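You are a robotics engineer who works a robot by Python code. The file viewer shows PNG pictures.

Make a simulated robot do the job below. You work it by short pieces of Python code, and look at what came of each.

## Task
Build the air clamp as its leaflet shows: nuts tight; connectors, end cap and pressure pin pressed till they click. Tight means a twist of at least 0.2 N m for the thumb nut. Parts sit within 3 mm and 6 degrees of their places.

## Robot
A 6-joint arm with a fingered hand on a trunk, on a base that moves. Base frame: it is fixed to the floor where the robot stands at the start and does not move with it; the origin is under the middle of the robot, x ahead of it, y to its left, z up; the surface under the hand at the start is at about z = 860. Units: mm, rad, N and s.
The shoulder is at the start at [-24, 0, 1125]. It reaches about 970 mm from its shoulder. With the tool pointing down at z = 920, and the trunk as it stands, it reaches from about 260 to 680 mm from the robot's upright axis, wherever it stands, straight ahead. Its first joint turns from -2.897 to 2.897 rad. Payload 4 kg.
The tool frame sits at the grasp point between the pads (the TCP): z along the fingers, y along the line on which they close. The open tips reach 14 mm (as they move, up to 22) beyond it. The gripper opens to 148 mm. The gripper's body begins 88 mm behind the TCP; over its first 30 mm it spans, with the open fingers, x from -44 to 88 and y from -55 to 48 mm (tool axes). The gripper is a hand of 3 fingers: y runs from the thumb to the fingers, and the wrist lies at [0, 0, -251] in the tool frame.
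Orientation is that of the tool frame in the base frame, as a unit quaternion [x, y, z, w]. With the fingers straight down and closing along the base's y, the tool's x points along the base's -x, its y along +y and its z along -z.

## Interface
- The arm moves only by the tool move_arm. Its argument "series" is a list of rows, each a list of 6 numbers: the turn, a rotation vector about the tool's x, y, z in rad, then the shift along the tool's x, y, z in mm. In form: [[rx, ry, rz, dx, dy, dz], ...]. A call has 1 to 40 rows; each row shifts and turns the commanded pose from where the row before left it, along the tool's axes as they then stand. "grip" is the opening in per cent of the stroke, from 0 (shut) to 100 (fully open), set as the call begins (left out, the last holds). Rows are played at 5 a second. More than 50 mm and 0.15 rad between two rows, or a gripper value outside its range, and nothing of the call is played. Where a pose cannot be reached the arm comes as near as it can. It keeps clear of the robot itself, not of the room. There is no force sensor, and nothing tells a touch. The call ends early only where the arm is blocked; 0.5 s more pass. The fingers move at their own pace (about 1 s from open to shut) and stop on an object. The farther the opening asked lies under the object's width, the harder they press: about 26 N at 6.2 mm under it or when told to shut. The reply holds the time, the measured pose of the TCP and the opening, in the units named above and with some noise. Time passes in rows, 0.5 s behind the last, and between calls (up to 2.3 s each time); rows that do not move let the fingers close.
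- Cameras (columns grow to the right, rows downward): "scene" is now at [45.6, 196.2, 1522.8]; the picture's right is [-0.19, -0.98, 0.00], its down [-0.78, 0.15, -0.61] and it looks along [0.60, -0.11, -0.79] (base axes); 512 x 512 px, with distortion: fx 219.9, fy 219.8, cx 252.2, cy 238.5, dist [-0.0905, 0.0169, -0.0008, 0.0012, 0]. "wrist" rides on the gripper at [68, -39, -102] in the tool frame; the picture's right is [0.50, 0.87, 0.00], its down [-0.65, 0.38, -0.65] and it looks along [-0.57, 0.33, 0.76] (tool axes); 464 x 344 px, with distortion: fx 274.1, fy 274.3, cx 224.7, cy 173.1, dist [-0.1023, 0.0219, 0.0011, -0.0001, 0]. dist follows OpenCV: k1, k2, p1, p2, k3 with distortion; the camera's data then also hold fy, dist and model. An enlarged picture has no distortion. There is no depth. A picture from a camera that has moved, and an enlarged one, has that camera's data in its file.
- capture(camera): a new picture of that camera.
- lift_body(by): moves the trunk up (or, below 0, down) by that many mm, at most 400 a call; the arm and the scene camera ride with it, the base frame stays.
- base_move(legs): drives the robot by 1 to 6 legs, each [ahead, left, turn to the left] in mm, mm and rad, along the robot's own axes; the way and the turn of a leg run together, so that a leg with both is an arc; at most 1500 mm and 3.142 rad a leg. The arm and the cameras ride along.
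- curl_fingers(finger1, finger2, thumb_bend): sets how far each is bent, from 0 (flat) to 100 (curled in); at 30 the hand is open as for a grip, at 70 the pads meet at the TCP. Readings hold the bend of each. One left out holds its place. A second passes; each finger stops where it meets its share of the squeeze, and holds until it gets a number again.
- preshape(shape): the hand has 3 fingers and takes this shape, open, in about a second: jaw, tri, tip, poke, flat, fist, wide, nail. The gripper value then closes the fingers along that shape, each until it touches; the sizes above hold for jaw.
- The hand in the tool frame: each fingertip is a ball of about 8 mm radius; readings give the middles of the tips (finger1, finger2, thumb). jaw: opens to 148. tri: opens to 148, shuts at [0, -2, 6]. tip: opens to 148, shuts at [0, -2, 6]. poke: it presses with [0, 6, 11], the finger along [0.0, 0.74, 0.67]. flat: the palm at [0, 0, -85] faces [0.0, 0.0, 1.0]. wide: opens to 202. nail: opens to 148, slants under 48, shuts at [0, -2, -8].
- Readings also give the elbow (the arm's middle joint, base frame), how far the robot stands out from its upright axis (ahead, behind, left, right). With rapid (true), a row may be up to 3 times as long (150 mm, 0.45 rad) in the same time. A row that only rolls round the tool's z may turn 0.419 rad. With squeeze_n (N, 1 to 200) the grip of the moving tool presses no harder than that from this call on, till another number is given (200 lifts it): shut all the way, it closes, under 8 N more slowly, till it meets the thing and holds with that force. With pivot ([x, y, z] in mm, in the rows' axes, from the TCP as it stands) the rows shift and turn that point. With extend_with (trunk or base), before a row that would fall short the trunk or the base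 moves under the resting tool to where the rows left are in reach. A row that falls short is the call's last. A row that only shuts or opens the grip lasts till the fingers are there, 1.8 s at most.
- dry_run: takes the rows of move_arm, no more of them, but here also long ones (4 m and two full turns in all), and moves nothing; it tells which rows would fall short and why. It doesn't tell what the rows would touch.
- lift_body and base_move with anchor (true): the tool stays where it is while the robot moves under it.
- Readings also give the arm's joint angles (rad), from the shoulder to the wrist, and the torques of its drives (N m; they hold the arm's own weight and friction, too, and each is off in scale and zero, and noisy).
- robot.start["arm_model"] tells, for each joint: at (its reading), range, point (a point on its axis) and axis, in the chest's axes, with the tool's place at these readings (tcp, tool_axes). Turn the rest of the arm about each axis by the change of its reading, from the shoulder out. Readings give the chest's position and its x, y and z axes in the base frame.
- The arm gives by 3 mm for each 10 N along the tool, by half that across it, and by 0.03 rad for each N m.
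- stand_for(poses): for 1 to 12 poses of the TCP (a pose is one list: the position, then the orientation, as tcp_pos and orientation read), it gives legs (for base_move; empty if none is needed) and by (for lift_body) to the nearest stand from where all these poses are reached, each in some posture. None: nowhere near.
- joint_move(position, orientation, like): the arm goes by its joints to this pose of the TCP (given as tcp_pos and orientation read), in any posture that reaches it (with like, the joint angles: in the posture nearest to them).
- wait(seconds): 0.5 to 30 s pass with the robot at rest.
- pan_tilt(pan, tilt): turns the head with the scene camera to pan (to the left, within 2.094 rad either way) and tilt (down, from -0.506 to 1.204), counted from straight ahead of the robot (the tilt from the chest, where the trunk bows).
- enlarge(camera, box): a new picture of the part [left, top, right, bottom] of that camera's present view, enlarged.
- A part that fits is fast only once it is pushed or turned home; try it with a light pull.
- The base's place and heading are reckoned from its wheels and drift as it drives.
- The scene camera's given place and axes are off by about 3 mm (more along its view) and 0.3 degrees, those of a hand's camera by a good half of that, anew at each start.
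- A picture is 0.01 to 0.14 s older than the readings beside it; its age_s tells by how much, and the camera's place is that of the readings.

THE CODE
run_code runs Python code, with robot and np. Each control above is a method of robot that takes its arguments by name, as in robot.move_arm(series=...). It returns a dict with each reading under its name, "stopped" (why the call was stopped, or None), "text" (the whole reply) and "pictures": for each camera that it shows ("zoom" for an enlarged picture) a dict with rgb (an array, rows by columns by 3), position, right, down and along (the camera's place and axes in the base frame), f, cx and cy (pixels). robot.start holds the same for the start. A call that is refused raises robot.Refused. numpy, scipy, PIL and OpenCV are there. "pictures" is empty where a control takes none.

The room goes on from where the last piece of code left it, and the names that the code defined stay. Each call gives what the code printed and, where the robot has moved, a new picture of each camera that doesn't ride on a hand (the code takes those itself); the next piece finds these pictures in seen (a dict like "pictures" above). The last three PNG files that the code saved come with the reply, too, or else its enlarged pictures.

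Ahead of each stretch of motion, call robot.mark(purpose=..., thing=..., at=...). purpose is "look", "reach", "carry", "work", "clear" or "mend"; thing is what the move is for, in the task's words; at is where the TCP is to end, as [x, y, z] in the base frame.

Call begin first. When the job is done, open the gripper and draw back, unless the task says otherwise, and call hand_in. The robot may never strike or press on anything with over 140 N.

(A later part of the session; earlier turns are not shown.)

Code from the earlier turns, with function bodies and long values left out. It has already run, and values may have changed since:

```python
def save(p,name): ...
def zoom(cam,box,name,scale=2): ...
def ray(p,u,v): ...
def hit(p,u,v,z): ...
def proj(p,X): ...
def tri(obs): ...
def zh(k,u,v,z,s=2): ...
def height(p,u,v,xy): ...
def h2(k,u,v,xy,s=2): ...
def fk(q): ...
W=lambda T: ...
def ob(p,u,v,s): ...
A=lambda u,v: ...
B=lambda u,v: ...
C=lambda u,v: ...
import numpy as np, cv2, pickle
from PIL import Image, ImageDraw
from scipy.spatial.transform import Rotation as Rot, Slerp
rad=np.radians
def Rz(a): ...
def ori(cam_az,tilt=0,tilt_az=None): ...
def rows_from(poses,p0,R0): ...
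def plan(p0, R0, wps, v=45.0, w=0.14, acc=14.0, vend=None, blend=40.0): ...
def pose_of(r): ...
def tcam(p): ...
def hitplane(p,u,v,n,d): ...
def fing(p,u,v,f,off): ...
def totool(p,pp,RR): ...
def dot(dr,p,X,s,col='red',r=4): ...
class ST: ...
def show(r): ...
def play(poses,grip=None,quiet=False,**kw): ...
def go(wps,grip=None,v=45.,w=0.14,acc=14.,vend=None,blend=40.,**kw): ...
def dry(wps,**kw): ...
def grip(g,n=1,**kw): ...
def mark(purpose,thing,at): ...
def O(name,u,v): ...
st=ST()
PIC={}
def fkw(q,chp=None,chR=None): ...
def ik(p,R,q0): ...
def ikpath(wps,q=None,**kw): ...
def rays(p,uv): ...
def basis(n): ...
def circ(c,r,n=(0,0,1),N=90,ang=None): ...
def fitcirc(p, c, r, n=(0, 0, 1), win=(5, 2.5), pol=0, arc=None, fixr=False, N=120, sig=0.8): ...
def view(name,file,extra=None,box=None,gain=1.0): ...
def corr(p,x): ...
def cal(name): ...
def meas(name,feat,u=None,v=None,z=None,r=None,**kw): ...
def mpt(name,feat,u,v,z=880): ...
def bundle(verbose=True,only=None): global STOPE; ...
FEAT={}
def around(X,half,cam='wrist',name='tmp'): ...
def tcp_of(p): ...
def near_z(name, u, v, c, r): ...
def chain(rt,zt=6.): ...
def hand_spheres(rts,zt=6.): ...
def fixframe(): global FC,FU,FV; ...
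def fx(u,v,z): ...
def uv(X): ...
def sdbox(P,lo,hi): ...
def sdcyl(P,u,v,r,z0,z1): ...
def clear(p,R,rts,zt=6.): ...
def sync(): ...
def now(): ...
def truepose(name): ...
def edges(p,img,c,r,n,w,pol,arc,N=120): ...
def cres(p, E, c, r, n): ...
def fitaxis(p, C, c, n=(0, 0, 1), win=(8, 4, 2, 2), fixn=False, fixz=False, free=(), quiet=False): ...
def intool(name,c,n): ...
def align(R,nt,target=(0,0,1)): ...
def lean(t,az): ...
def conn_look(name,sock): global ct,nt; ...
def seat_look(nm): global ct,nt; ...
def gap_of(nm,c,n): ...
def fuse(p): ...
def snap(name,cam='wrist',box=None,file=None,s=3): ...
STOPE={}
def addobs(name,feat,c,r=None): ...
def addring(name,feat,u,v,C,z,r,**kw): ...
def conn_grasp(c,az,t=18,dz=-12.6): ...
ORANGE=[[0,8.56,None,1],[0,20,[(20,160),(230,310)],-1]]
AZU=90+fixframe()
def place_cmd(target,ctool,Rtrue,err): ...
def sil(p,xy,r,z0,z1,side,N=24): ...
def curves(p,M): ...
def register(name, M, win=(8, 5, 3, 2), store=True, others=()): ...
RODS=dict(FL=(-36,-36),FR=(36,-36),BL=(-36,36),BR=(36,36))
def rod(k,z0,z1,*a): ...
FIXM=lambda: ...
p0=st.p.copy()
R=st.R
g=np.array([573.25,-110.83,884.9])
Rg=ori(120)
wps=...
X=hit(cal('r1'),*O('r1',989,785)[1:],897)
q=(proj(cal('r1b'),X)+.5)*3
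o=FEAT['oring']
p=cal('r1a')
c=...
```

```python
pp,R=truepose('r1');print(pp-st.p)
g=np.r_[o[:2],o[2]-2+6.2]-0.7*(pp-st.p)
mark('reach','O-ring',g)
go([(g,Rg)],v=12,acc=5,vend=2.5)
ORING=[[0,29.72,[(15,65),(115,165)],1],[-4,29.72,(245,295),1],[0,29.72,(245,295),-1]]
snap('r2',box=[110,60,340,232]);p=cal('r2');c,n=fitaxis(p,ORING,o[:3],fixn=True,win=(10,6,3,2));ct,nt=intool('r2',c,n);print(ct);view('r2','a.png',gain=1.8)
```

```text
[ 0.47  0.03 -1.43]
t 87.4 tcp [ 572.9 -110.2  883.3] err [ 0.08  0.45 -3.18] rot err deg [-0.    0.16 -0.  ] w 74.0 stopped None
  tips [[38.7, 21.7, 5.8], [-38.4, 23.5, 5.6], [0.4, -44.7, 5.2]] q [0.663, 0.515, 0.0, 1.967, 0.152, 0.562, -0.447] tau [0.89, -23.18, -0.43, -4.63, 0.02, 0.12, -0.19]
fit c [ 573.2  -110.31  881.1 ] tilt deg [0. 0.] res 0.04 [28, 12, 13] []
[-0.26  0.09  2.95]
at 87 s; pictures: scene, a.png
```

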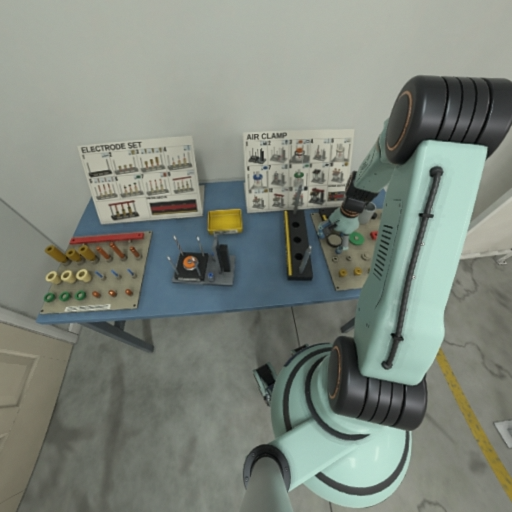

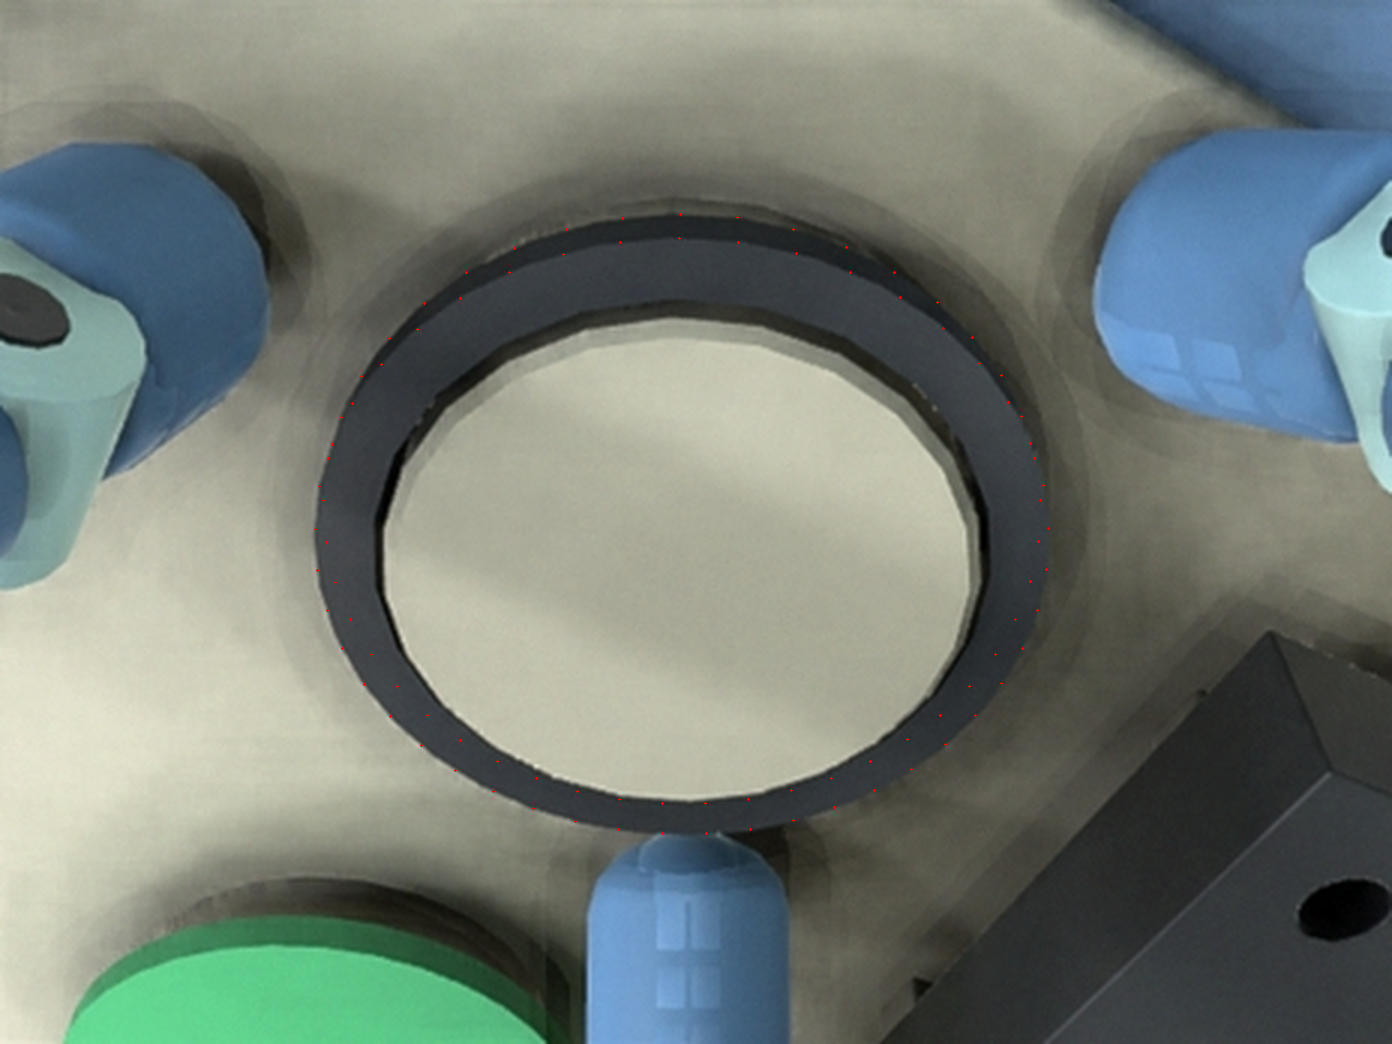

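```python
d=np.array([0,0,1.6]);p0=st.p+d
play([(p0,st.R)]*5,grip=0,squeeze_n=8)
snap('r3',box=[110,60,340,232]);p=cal('r3');c,n=fitaxis(p,ORING,c,win=(10,6,3,2));ct,nt=intool('r3',c,n);print(ct,nt);view('r3','a.png',gain=1.8)
```

```text
t 88.8 tcp [ 573.1 -109.4  884.7] err [ 0.28  1.25 -3.38] rot err deg [-0.    0.16 -0.  ] w 54.5 stopped None
  tips [[29.5, 16.8, 6.0], [-32.8, 19.3, 5.1], [0.1, -33.7, 6.1]] q [0.66, 0.511, 0.0, 1.967, 0.15, 0.564, -0.443] tau [1.0, -23.2, -0.66, -3.89, -0.12, 0.15, -0.13]
fit c [ 572.08 -105.75  889.37] tilt deg [-0.56 -5.82] res 0.32 [29, 8, 13] []
[ 3.58 -1.07 -4.29] [-0.1  -0.01 -0.99]
at 89 s; pictures: scene, a.png
```

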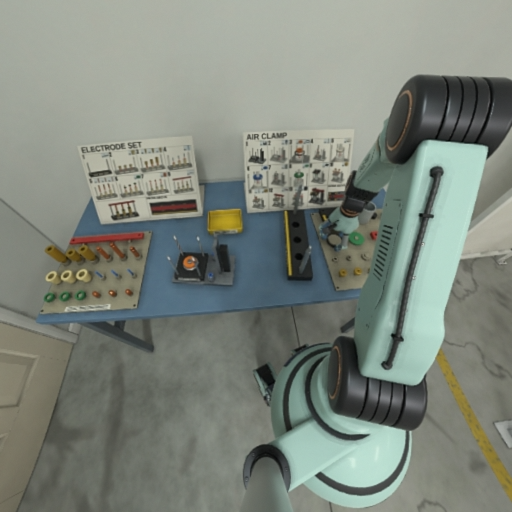

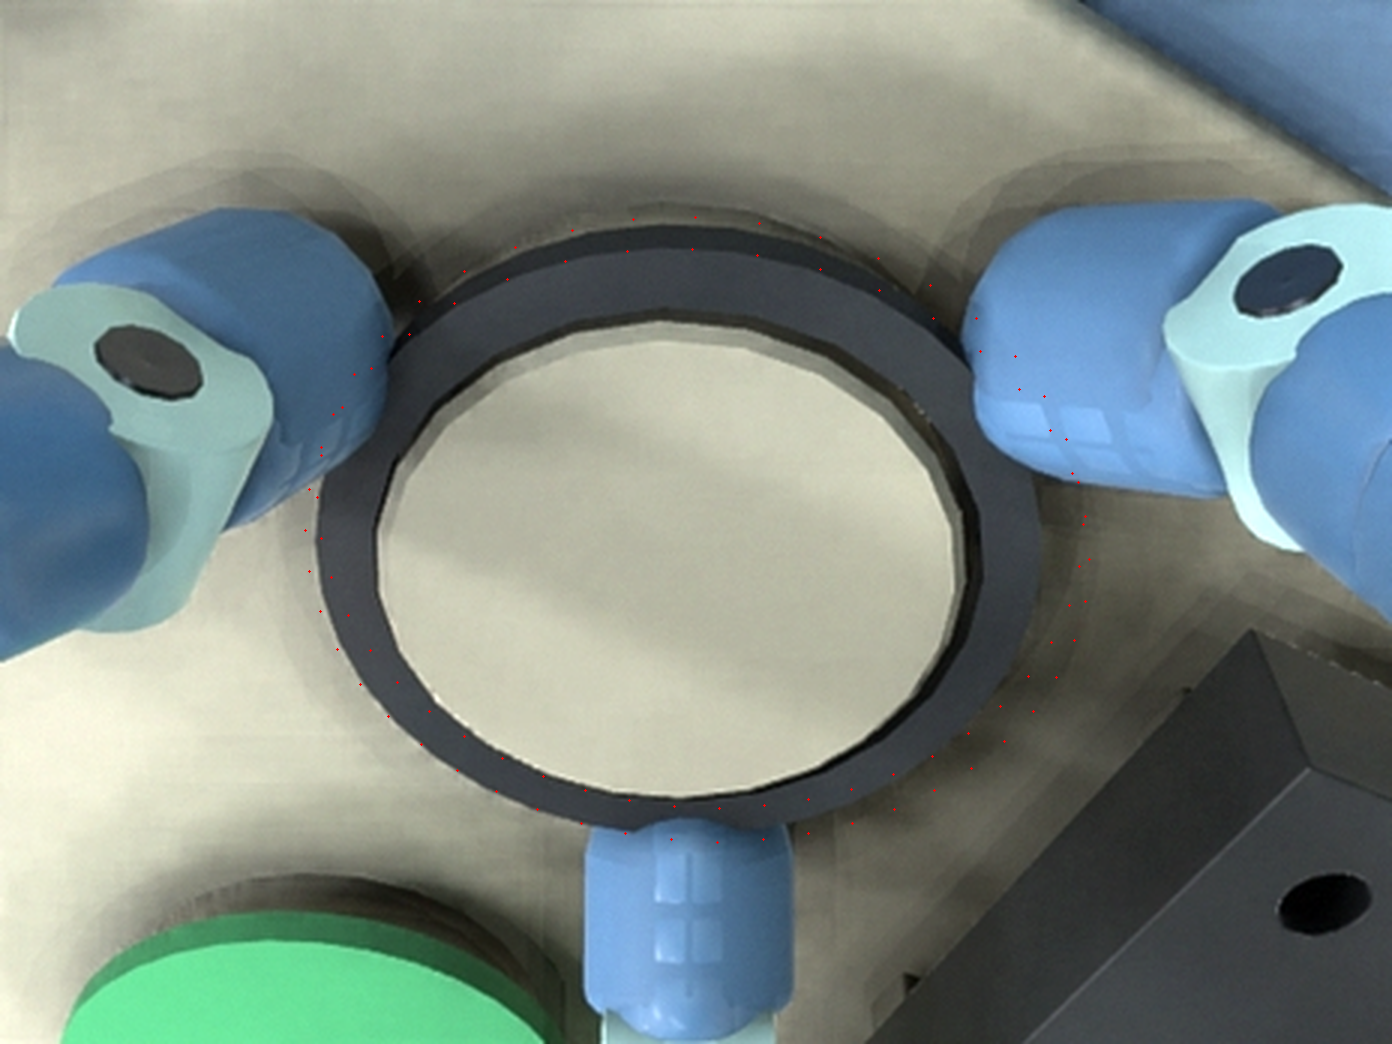

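```python
p0=st.p.copy()
mark('carry','O-ring',p0+[0,0,25])
play([(p0+[0,0,z],st.R) for z in (1.5,4,8,15,22,26)])
snap('r4',box=[110,60,340,232]);p=cal('r4');pp,R=tcp_of(PIC['r4'])
ORING=[[0,29.72,[(5,65),(115,175)],1],[-4,29.72,(240,300),1],[0,24.85,(195,345),-1],[-4,24.85,(25,155),-1]]
c,n=fitaxis(p,ORING,pp+R@[-.3,0,3.5],win=(8,5,3,2),free=[(2,1),(3,1)]);ct,nt=intool('r4',c,n);print(ct,nt);view('r4','a.png',gain=1.8)
```

```text
t 90.3 tcp [ 575.9 -109.9  912.7] err [ 3.08  0.75 -1.38] rot err deg [ 0.  0. -0.] w 54.5 stopped None
  tips [[29.5, 16.8, 6.0], [-32.8, 19.3, 5.1], [0.1, -33.7, 6.1]] q [0.667, 0.459, 0.0, 1.955, 0.138, 0.63, -0.433] tau [0.89, -22.17, -0.6, -4.02, -0.02, 0.24, -0.14]
fit c [ 575.39 -111.51  908.94] tilt deg [-0.59 -0.42] res 0.22 [18, 17, 39, 40] [np.float64(25.11), np.float64(25.09)]
[-1.53  0.4   3.99] [-0.01 -0.01 -1.  ]
at 90 s; pictures: scene, a.png
```

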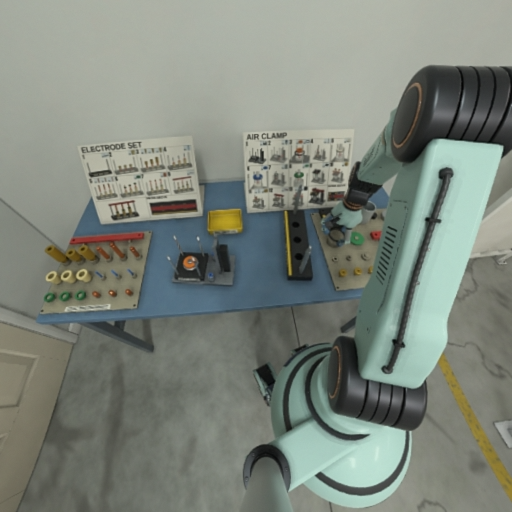

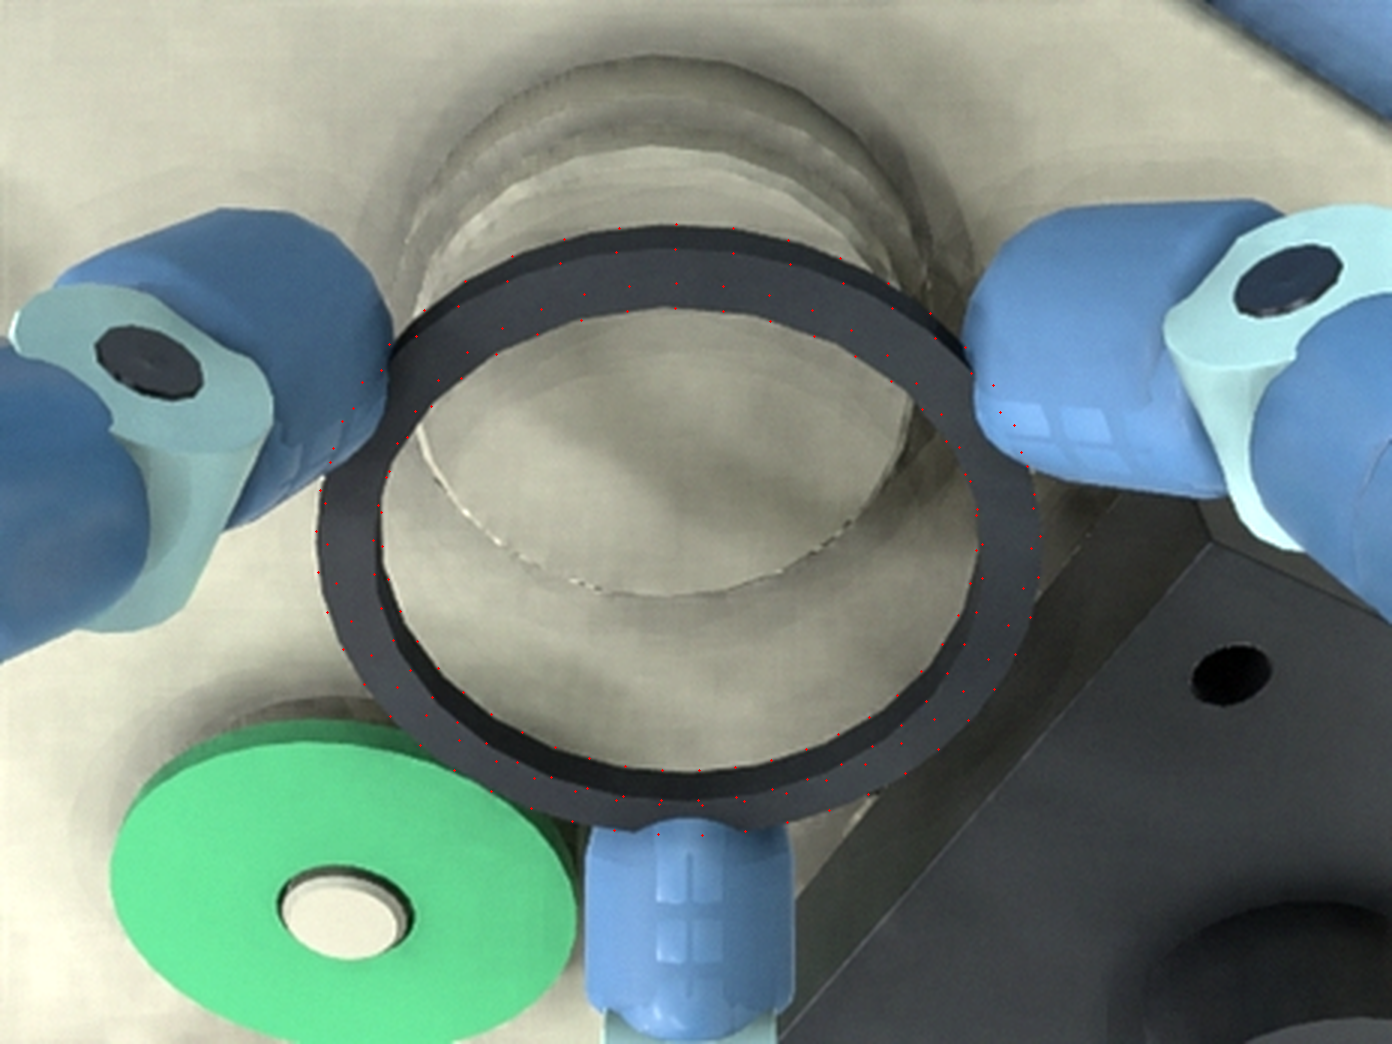

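```python
ORING[2][1]=ORING[3][1]=25.1
Rt=ori(AZU,2,AZU+180);RB=Rot.from_rotvec(rad([.13,-.05,.17])).as_matrix();Rcmd=RB@Rt
E_SLOW=np.array([0.8,0.9,-1.9]);E_LONG=np.array([-1,1.4,-2.3])
p0=st.p.copy();t1=place_cmd(fx(0,0,1018),ct,Rt,E_LONG)
wps=[(p0+[0,10,120],ori(116)),([560,60,1075],ori(105)),([530,300,1080],ori(88)),(t1+[0,0,50],Rcmd),(t1,Rcmd)]
mark('carry','O-ring',fx(0,0,908))
go(wps,vend=6,acc=12)
def TIPM(keys=('FL','FR','BL','BR')): return [('arc',fx(*RODS[k],FC[2]),1.98,0,350,16) for k in keys]
snap('r5',box=[100,10,360,205]);register('r5',[rod(k,910,985) for k in ('FL','BL')]+[rod(k,965,985) for k in ('FR','BR')]+TIPM(),win=(5,3,2))
snap('r5b',box=[110,60,340,232]);p=cal('r5b');pp,R=truepose('r5b');c,n=fitaxis(p,[[h,r,a,0] for h,r,a,_ in ORING],pp+R@ct,R@nt,win=(4,3,2));print(uv(c),intool('r5b',c,n),pp-st.p);view('r5','a.png');view('r5b','b.png',gain=1.6)
```

```text
t 94.6 tcp [ 502.1  397.3 1021.9] err [ 0.08  0.4  -2.44] rot err deg [-0.12  0.13  0.08] w 54.4 stopped None
  tips [[29.5, 16.8, 6.0], [-31.8, 17.8, 4.8], [0.1, -33.7, 6.1]] q [-0.443, 0.36, 0.0, 1.703, -0.044, 0.93, 1.445] tau [-0.93, -24.01, -0.37, -5.01, -0.02, 0.01, -0.1]
reg [-0.4   0.31  0.74  0.05 -1.09  1.36] res 0.24 197
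fit c [ 501.89  395.06 1017.68] tilt deg [-1.15 -1.94] res 0.23 [38, 14, 47, 40] []
[   1.73    1.67 1017.68] (array([-1.48,  0.3 ,  4.02]), array([-0.01, -0.01, -1.  ])) [ 0.49 -0.62 -2.6 ]
at 95 s; pictures: scene, a.png, b.png
```

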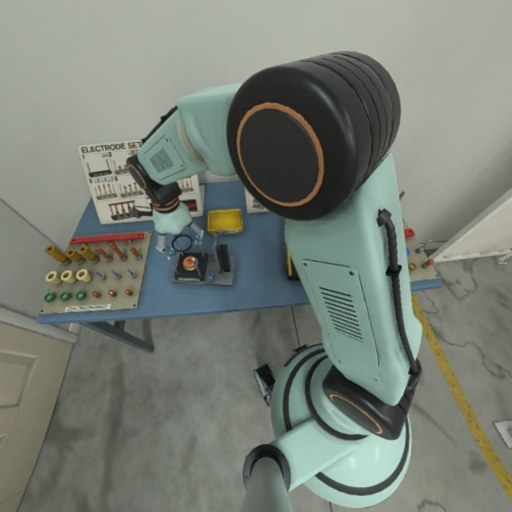

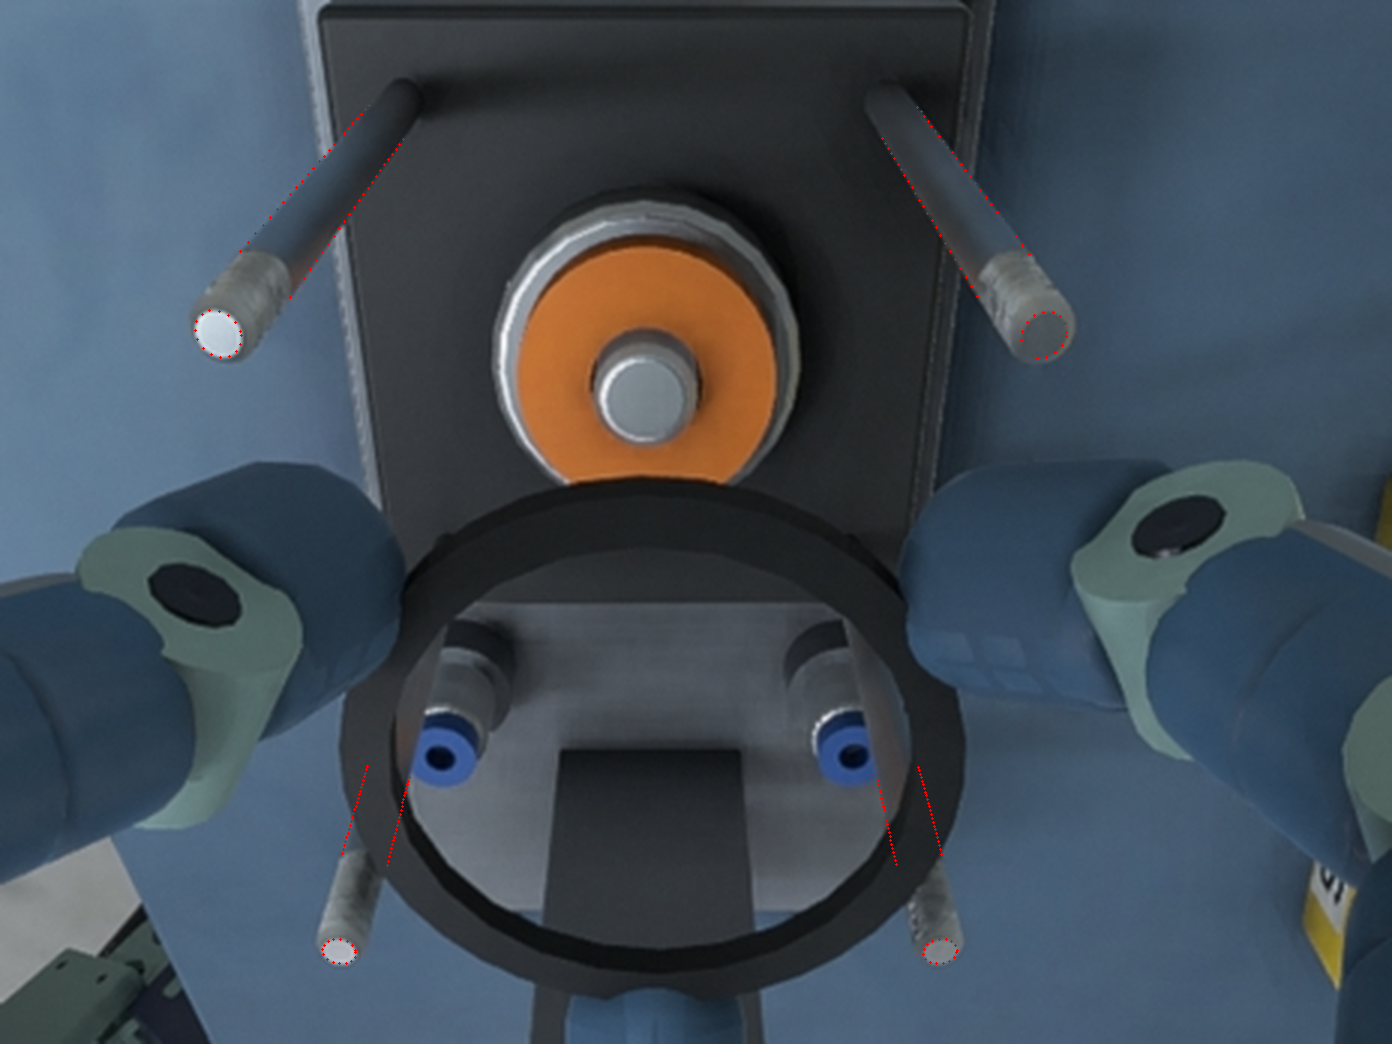

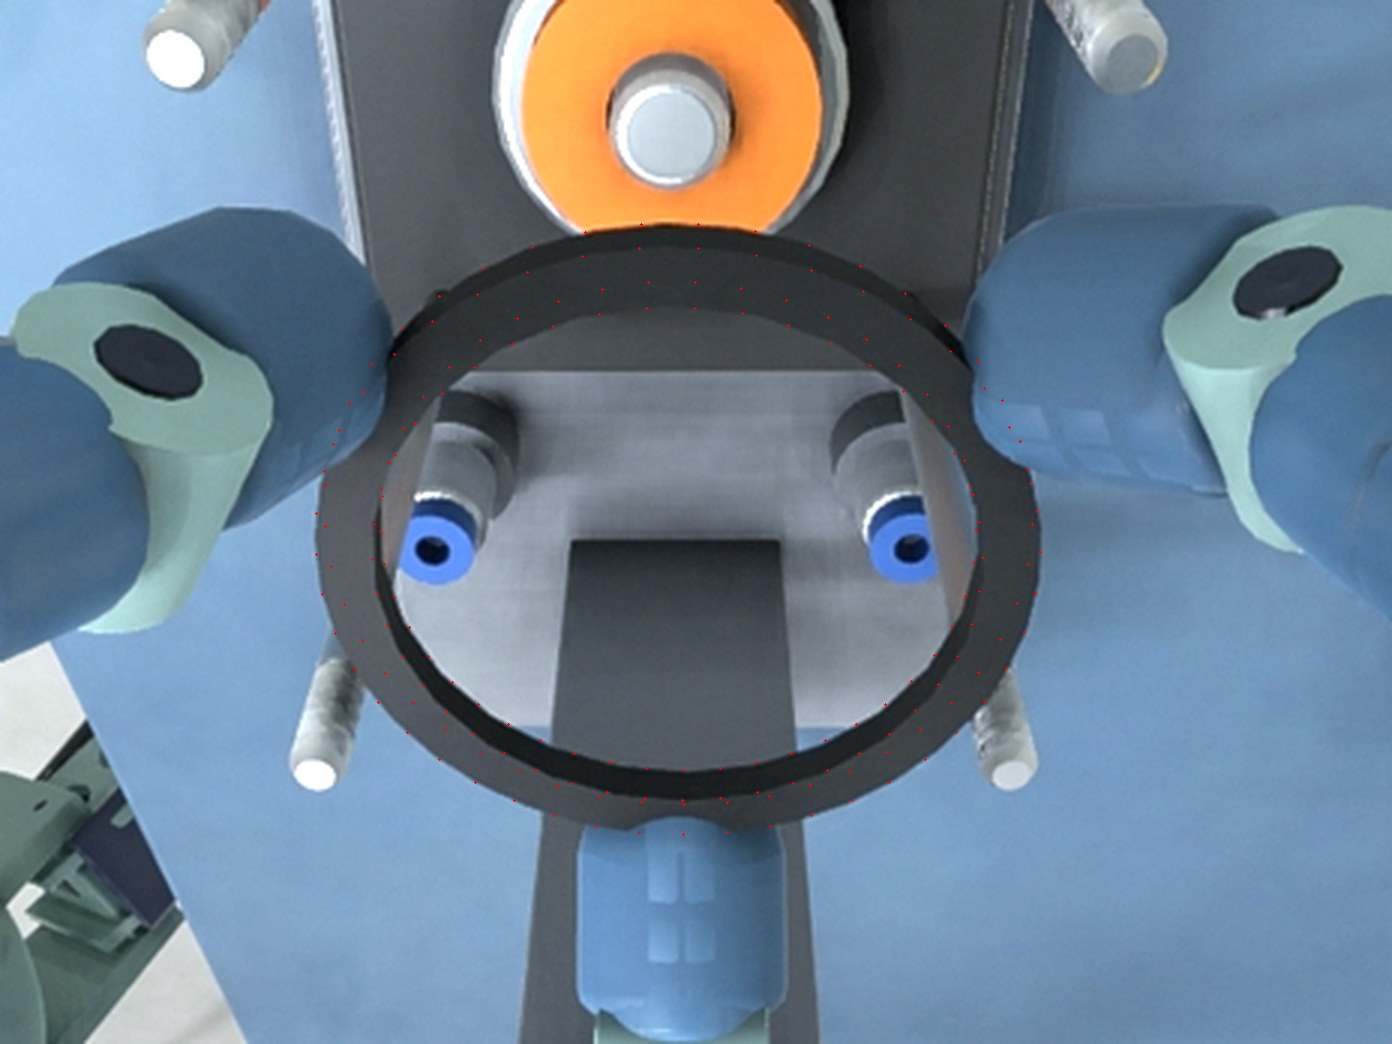

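```python
ct,nt=intool('r5b',c,n)
t1=place_cmd(fx(1,0,1005),ct,Rt,[.6,0,-2.2]);t2=place_cmd(fx(0.6,0,930),ct,Rt,E_SLOW);t3=place_cmd(fx(0,0,913),ct,Rt,E_SLOW)
go([(t1,Rcmd),(t2,Rcmd),(t3,Rcmd)],v=14,acc=5,vend=2.5,blend=6)
FIXR=lambda:[rod('FL',897,925),rod('BL',897,925),rod('FR',897,935),rod('BR',897,935),('arc',fx(0,0,912.9),20,AZU-180-80,AZU-180+80),('arc',fx(0,0,912.9),20,AZU-40,AZU+40)]
snap('r6',box=[90,40,360,242]);register('r6',FIXR(),win=(6,4,3,2))
p=cal('r6');pp,R=truepose('r6');OR0=[[h,r,a,0] for h,r,a,_ in ORING];c,n=fitaxis(p,OR0,pp+R@ct,R@nt,win=(4,3,2));print(uv(c),intool('r6',c,n),pp-st.p);view('r6','a.png',gain=1.6)
```

```text
t 97.1 tcp [501.2 397.4 917.1] err [ 0.93  0.09 -1.87] rot err deg [-0.12  0.13  0.08] w 54.1 stopped None
  tips [[29.8, 15.4, 6.4], [-30.5, 18.5, 5.6], [0.1, -33.7, 6.1]] q [-0.436, 0.518, 0.0, 1.782, -0.052, 0.691, 1.452] tau [-0.62, -25.43, -0.53, -4.29, -0.05, 0.06, -0.13]
reg [-1.16  2.2   0.04  9.3  -0.15  1.7 ] res 0.26 261
fit c [500.4  396.4  914.68] tilt deg [-0.52 -2.55] res 0.22 [36, 11, 40, 36] []
[  0.59   0.03 914.68] (array([-0.8 ,  0.63,  4.06]), array([-0., -0., -1.])) [ 0.08 -0.07 -0.18]
at 97 s; pictures: scene, a.png
```

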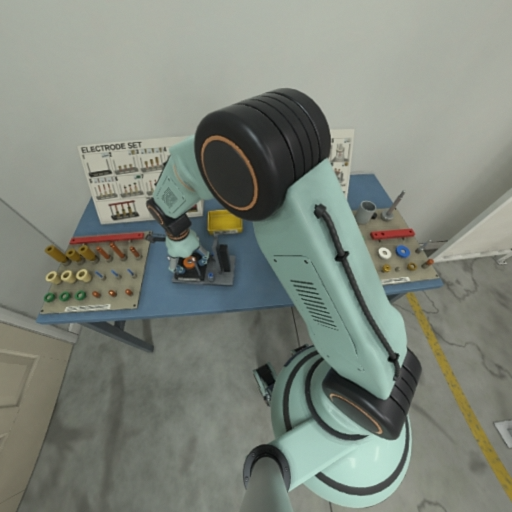

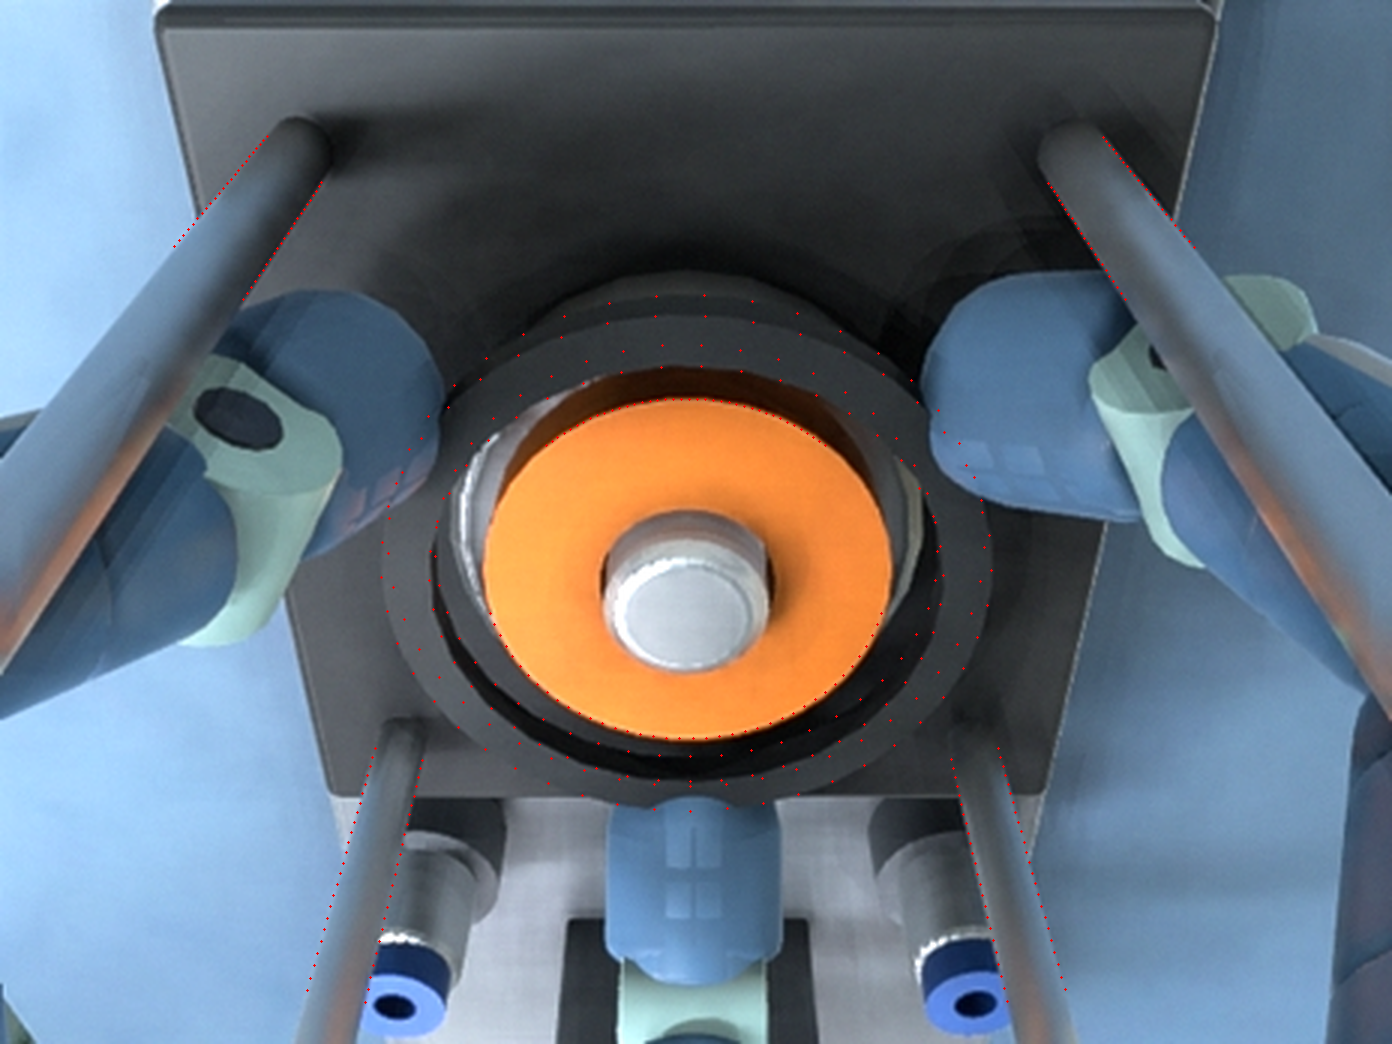

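```python
src=open('lib5.py').read()
src=src.replace("return np.r_[np.concatenate(o),y/sg*.6]","e=np.concatenate(o)/fs;return np.r_[fs*np.sign(e)*np.sqrt(np.log1p(e*e)),y/sg*np.r_[.8,.8,.8,2,2,2]]").replace("sol=least_squares(f,x,x_scale=sg,loss='cauchy',f_scale=max(.5,w/4));x=sol.x","fs=max(.5,w/4);sol=least_squares(f,x,x_scale=sg);x=sol.x")
open('lib5.py','w').write(src);exec(src)
for nm,M in (('o7',FIXM()),):
    STOPE.pop(('wrist',PIC[nm]['stop']));register(nm,M);co,n_=fitaxis(cal(nm),ORANGE,fx(0,0,913.3),win=(12,8,4,2));print(uv(co))
STOPE.pop(('wrist',PIC['r6']['stop']));PIC['r6']['marks'].clear()
FIXR=lambda:[rod('FL',897,925),rod('BL',897,925),rod('FR',897,935),rod('BR',897,935),('arc',co,20,AZU-180-80,AZU-180+80),('arc',co,20,AZU-40,AZU+40)]
register('r6',FIXR(),win=(6,4,3,2))
p=cal('r6');pp,R=truepose('r6');c,n=fitaxis(p,OR0,pp+R@ct,R@nt,win=(4,3,2));print(uv(c),intool('r6',c,n),pp-st.p);view('r6','a.png',gain=1.6)
```

```text
Traceback (most recent call last):
  File "code81", line 6, in <module>
    STOPE.pop(('wrist',PIC[nm]['stop']));register(nm,M);co,n_=fitaxis(cal(nm),ORANGE,fx(0,0,913.3),win=(12,8,4,2));print(uv(co))
    ~~~~~~~~~^^^^^^^^^^^^^^^^^^^^^^^^^^^
KeyError: ('wrist', 46)
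at 97 s; pictures: none, as the robot has not moved
```

```python
STOPE.pop(('wrist',PIC['o7']['stop']),None);register('o7',FIXM());co,n_=fitaxis(cal('o7'),ORANGE,fx(0,0,913.3),win=(12,8,4,2));print(uv(co))
STOPE.pop(('wrist',PIC['r6']['stop']),None);PIC['r6']['marks'].clear()
FIXR=lambda:[rod('FL',897,925),rod('BL',897,925),rod('FR',897,935),rod('BR',897,935),('arc',co,20,AZU-180-80,AZU-180+80),('arc',co,20,AZU-40,AZU+40)]
register('r6',FIXR(),win=(6,4,3,2))
p=cal('r6');pp,R=truepose('r6');c,n=fitaxis(p,OR0,pp+R@ct,R@nt,win=(4,3,2));print(uv(c),intool('r6',c,n),pp-st.p);view('r6','a.png',gain=1.6)
```

```text
reg [-0.98 -0.2   1.76 -0.21 -0.26  0.09] res 0.39 208
fit c [500.65 397.73 912.73] tilt deg [-0.17 -0.29] res 0.21 [72, 68] []
[ -0.77   0.12 912.73]
reg [-1.14  0.12  0.94 -0.03 -0.16  0.23] res 0.23 261
fit c [500.42 396.42 913.36] tilt deg [-0.36 -2.03] res 0.23 [37, 11, 40, 36] []
[  0.56   0.04 913.36] (array([-0.81,  0.65,  4.08]), array([-0., -0., -1.])) [ 0.09  0.01 -1.49]
at 97 s; pictures: a.png
```

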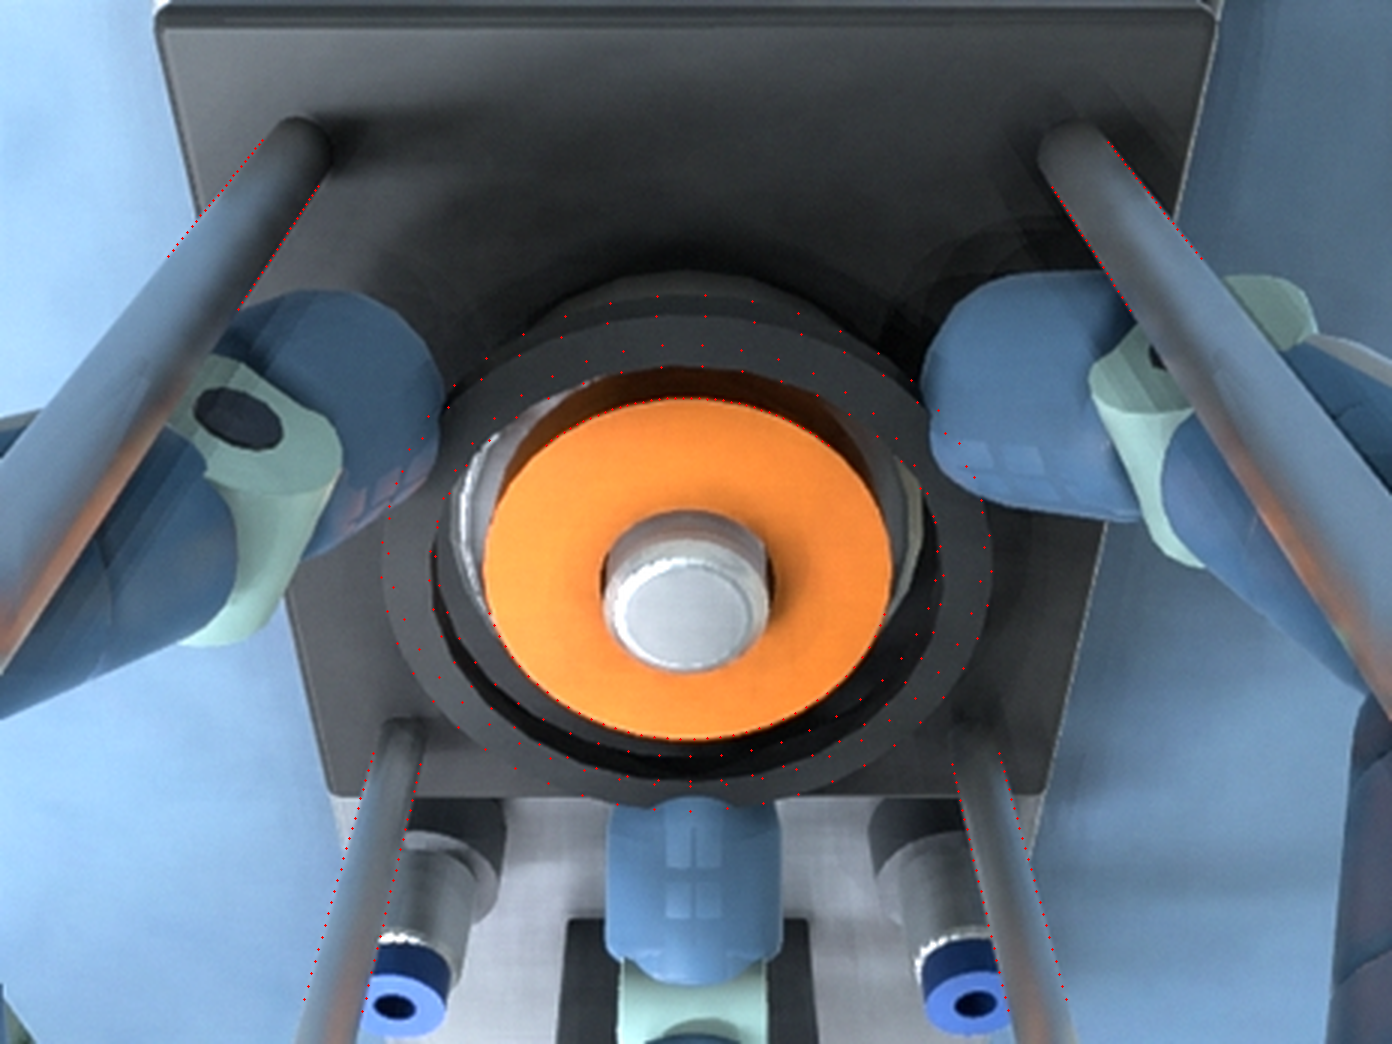

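```python
p0=st.p.copy();R1=RB@ori(AZU,1.2,AZU+180);sl=Slerp([0,1],Rot.from_matrix([st.R,R1]))
play([(p0-FU*a*.45+[0,0,z],sl(a).as_matrix()) for a,z in ((.5,-1.5),(1,-3.5),(1,-5.5),(1,-7.3),(1,-8.8))])
snap('r7',box=[90,40,360,242]);register('r7',FIXR(),win=(8,6,4,3,2))
p=cal('r7');pp,R=truepose('r7');c,n=fitaxis(p,[[0,29.72,[(5,65),(115,175)],0],[0,29.72,(240,300),0],[0,25.1,(195,345),0]],pp+R@ct,R@nt,win=(4,3,2));print(uv(c),intool('r7',c,n),pp-st.p);view('r7','a.png',gain=1.8)
```

```text
t 98.6 tcp [501.2 398.  909.5] err [ 0.88  0.24 -0.67] rot err deg [-0.04 -0.07  0.07] w 54.3 stopped None
  tips [[28.5, 17.3, 5.9], [-32.1, 18.0, 6.9], [0.1, -33.7, 6.1]] q [-0.442, 0.541, 0.0, 1.77, -0.07, 0.695, 1.47] tau [-0.87, -23.45, -0.36, -4.35, -0.12, 0.06, -0.07]
reg [-0.38 -0.08  1.1  -0.23 -0.12  0.24] res 0.24 242
fit c [500.7  396.63 905.14] tilt deg [-0.91 -1.34] res 0.14 [36, 16, 16] []
[  0.32   0.3  905.14] (array([-1.19,  0.61,  3.97]), array([-0.01, -0.01, -1.  ])) [ 0.58  0.1  -1.02]
at 99 s; pictures: scene, a.png
```

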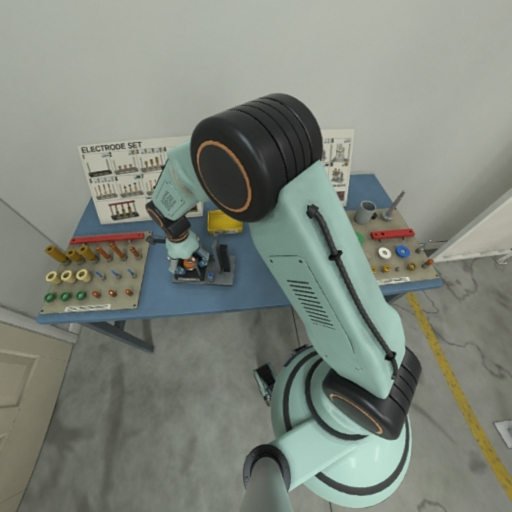

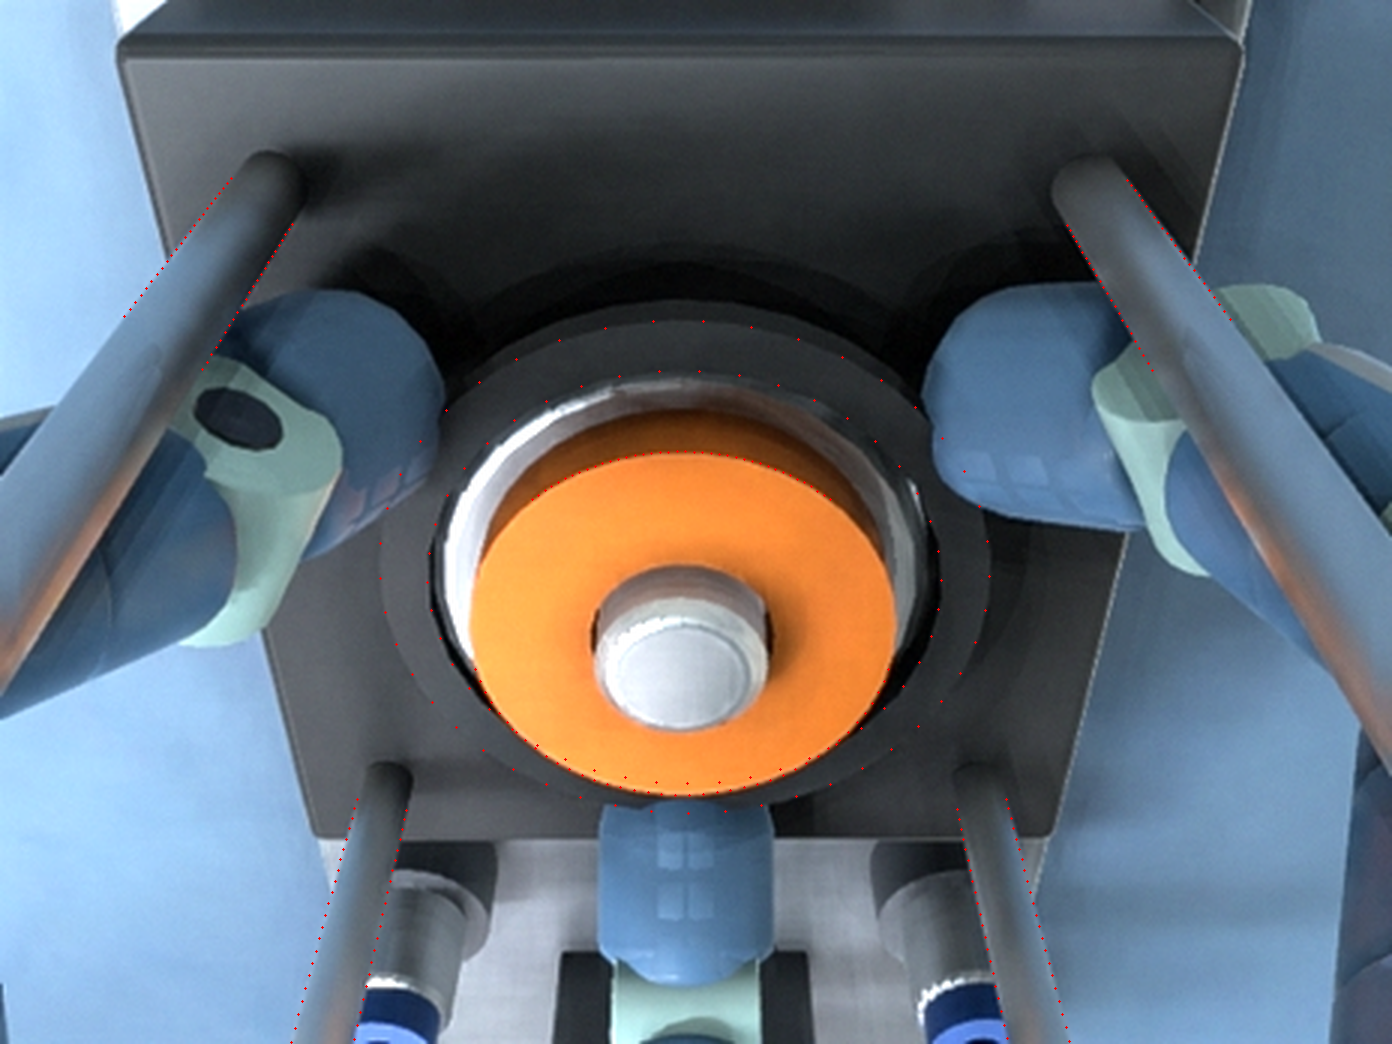

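```python
import inspect
np.set_printoptions(precision=2,suppress=True,linewidth=160)
snap('o_pre',box=[90,40,360,242],file='a.png',s=2)
print(st.r['width'],st.r['fingertips'])
mark('clear','black O-ring',st.p+[0,0,1.5])
play([(st.p+[0,0,0.5],st.R),(st.p+[0,0,1.5],st.R),(st.p+[0,0,1.5],st.R)],grip=48)
snap('o_rel',box=[90,40,360,242],file='b.png',s=2)
```

```text
54.3 [[28.5, 17.3, 5.9], [-32.1, 18.0, 6.9], [0.1, -33.7, 6.1]]
t 100.5 tcp [501.2 396.9 908.8] err [ 0.88 -0.86 -2.87] rot err deg [-0.04 -0.07  0.07] w 73.5 stopped None
  tips [[37.8, 22.0, 5.9], [-41.9, 24.0, 6.1], [-0.3, -44.0, 5.7]] q [-0.44, 0.541, 0.0, 1.772, -0.068, 0.695, 1.47] tau [-1.1, -26.74, -0.64, -4.98, 0.19, -0.3, -0.12]
at 100 s; pictures: scene, a.png, b.png
```

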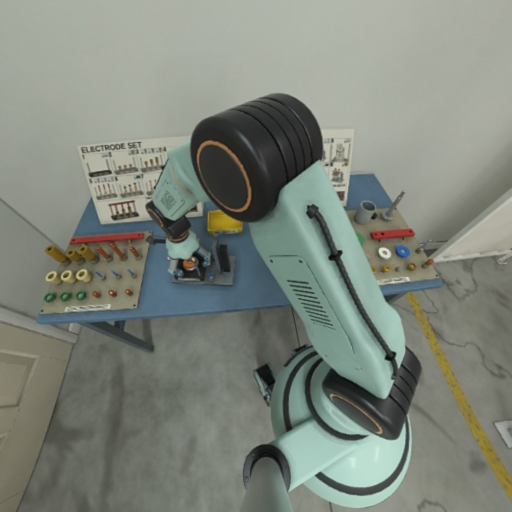

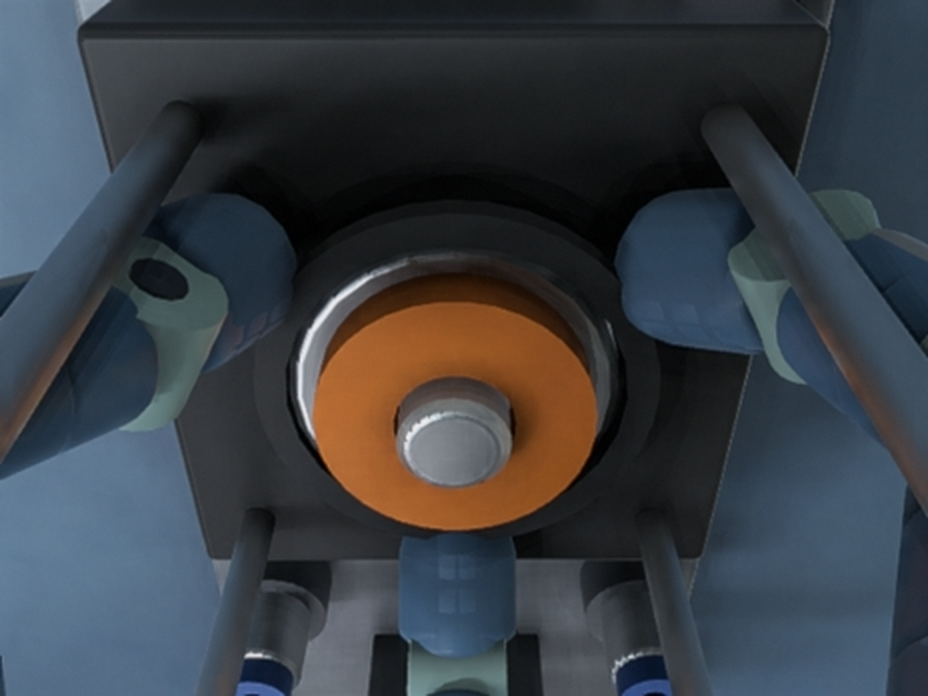

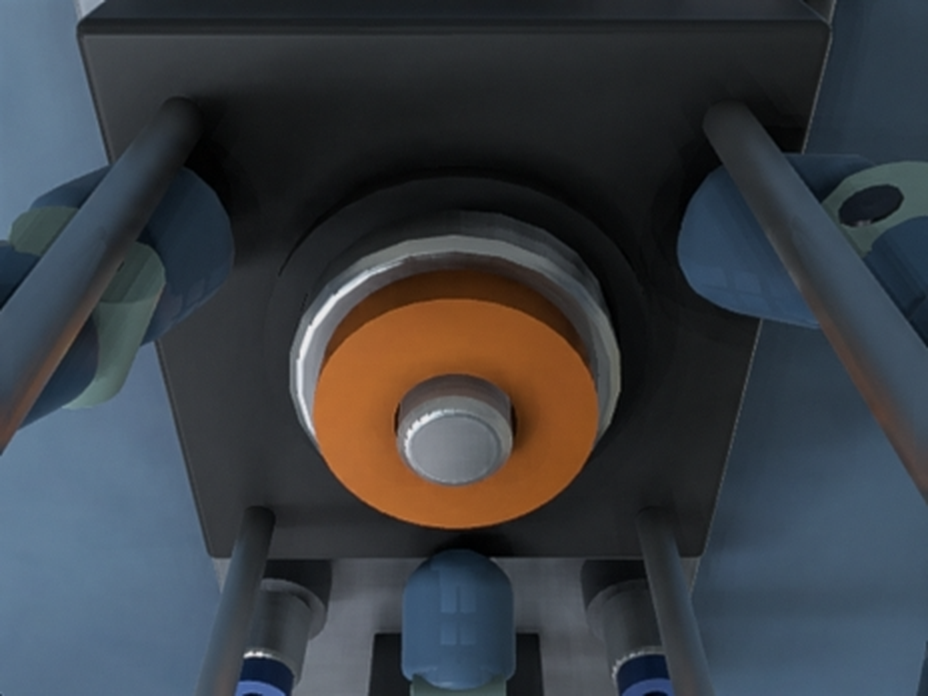

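```python
register('o_rel',FIXR())
p=cal('o_rel')
ex=[circ(fx(0,0,897),29.72),circ(fx(0,0,893),29.72),circ(fx(0,0,897),25.1)]
def ov(name,file,curves_,gain=1.0,s=2,box=None,col=(255,255,0),gamma=1.0):
    p=cal(name);a=(np.clip((PIC[name]['rgb']/255.)**gamma*gain,0,1)*255).astype(np.uint8);im=Image.fromarray(a)
    x0,y0=(0,0) if box is None else box[:2]
    if box is not None: im=im.crop(box)
    im=im.resize((int(im.width*s),int(im.height*s)),Image.LANCZOS);d=ImageDraw.Draw(im)
    for X in curves_:
        for q in np.atleast_2d(proj(p,np.array(X,float))):
            x,y=(q[0]-x0+.5)*s-.5,(q[1]-y0+.5)*s-.5;d.ellipse([x-1,y-1,x+1,y+1],fill=col)
    im.save(file)
ov('o_rel','a.png',ex,gain=2.2,s=3,box=(100,60,360,290))
ov('o_rel','b.png',[],gain=3.5,s=3,box=(100,60,360,290))
```

```text
reg [-0.37 -0.74  0.28 -0.18 -0.07  0.15] res 0.24 240
at 100 s; pictures: a.png, b.png
```

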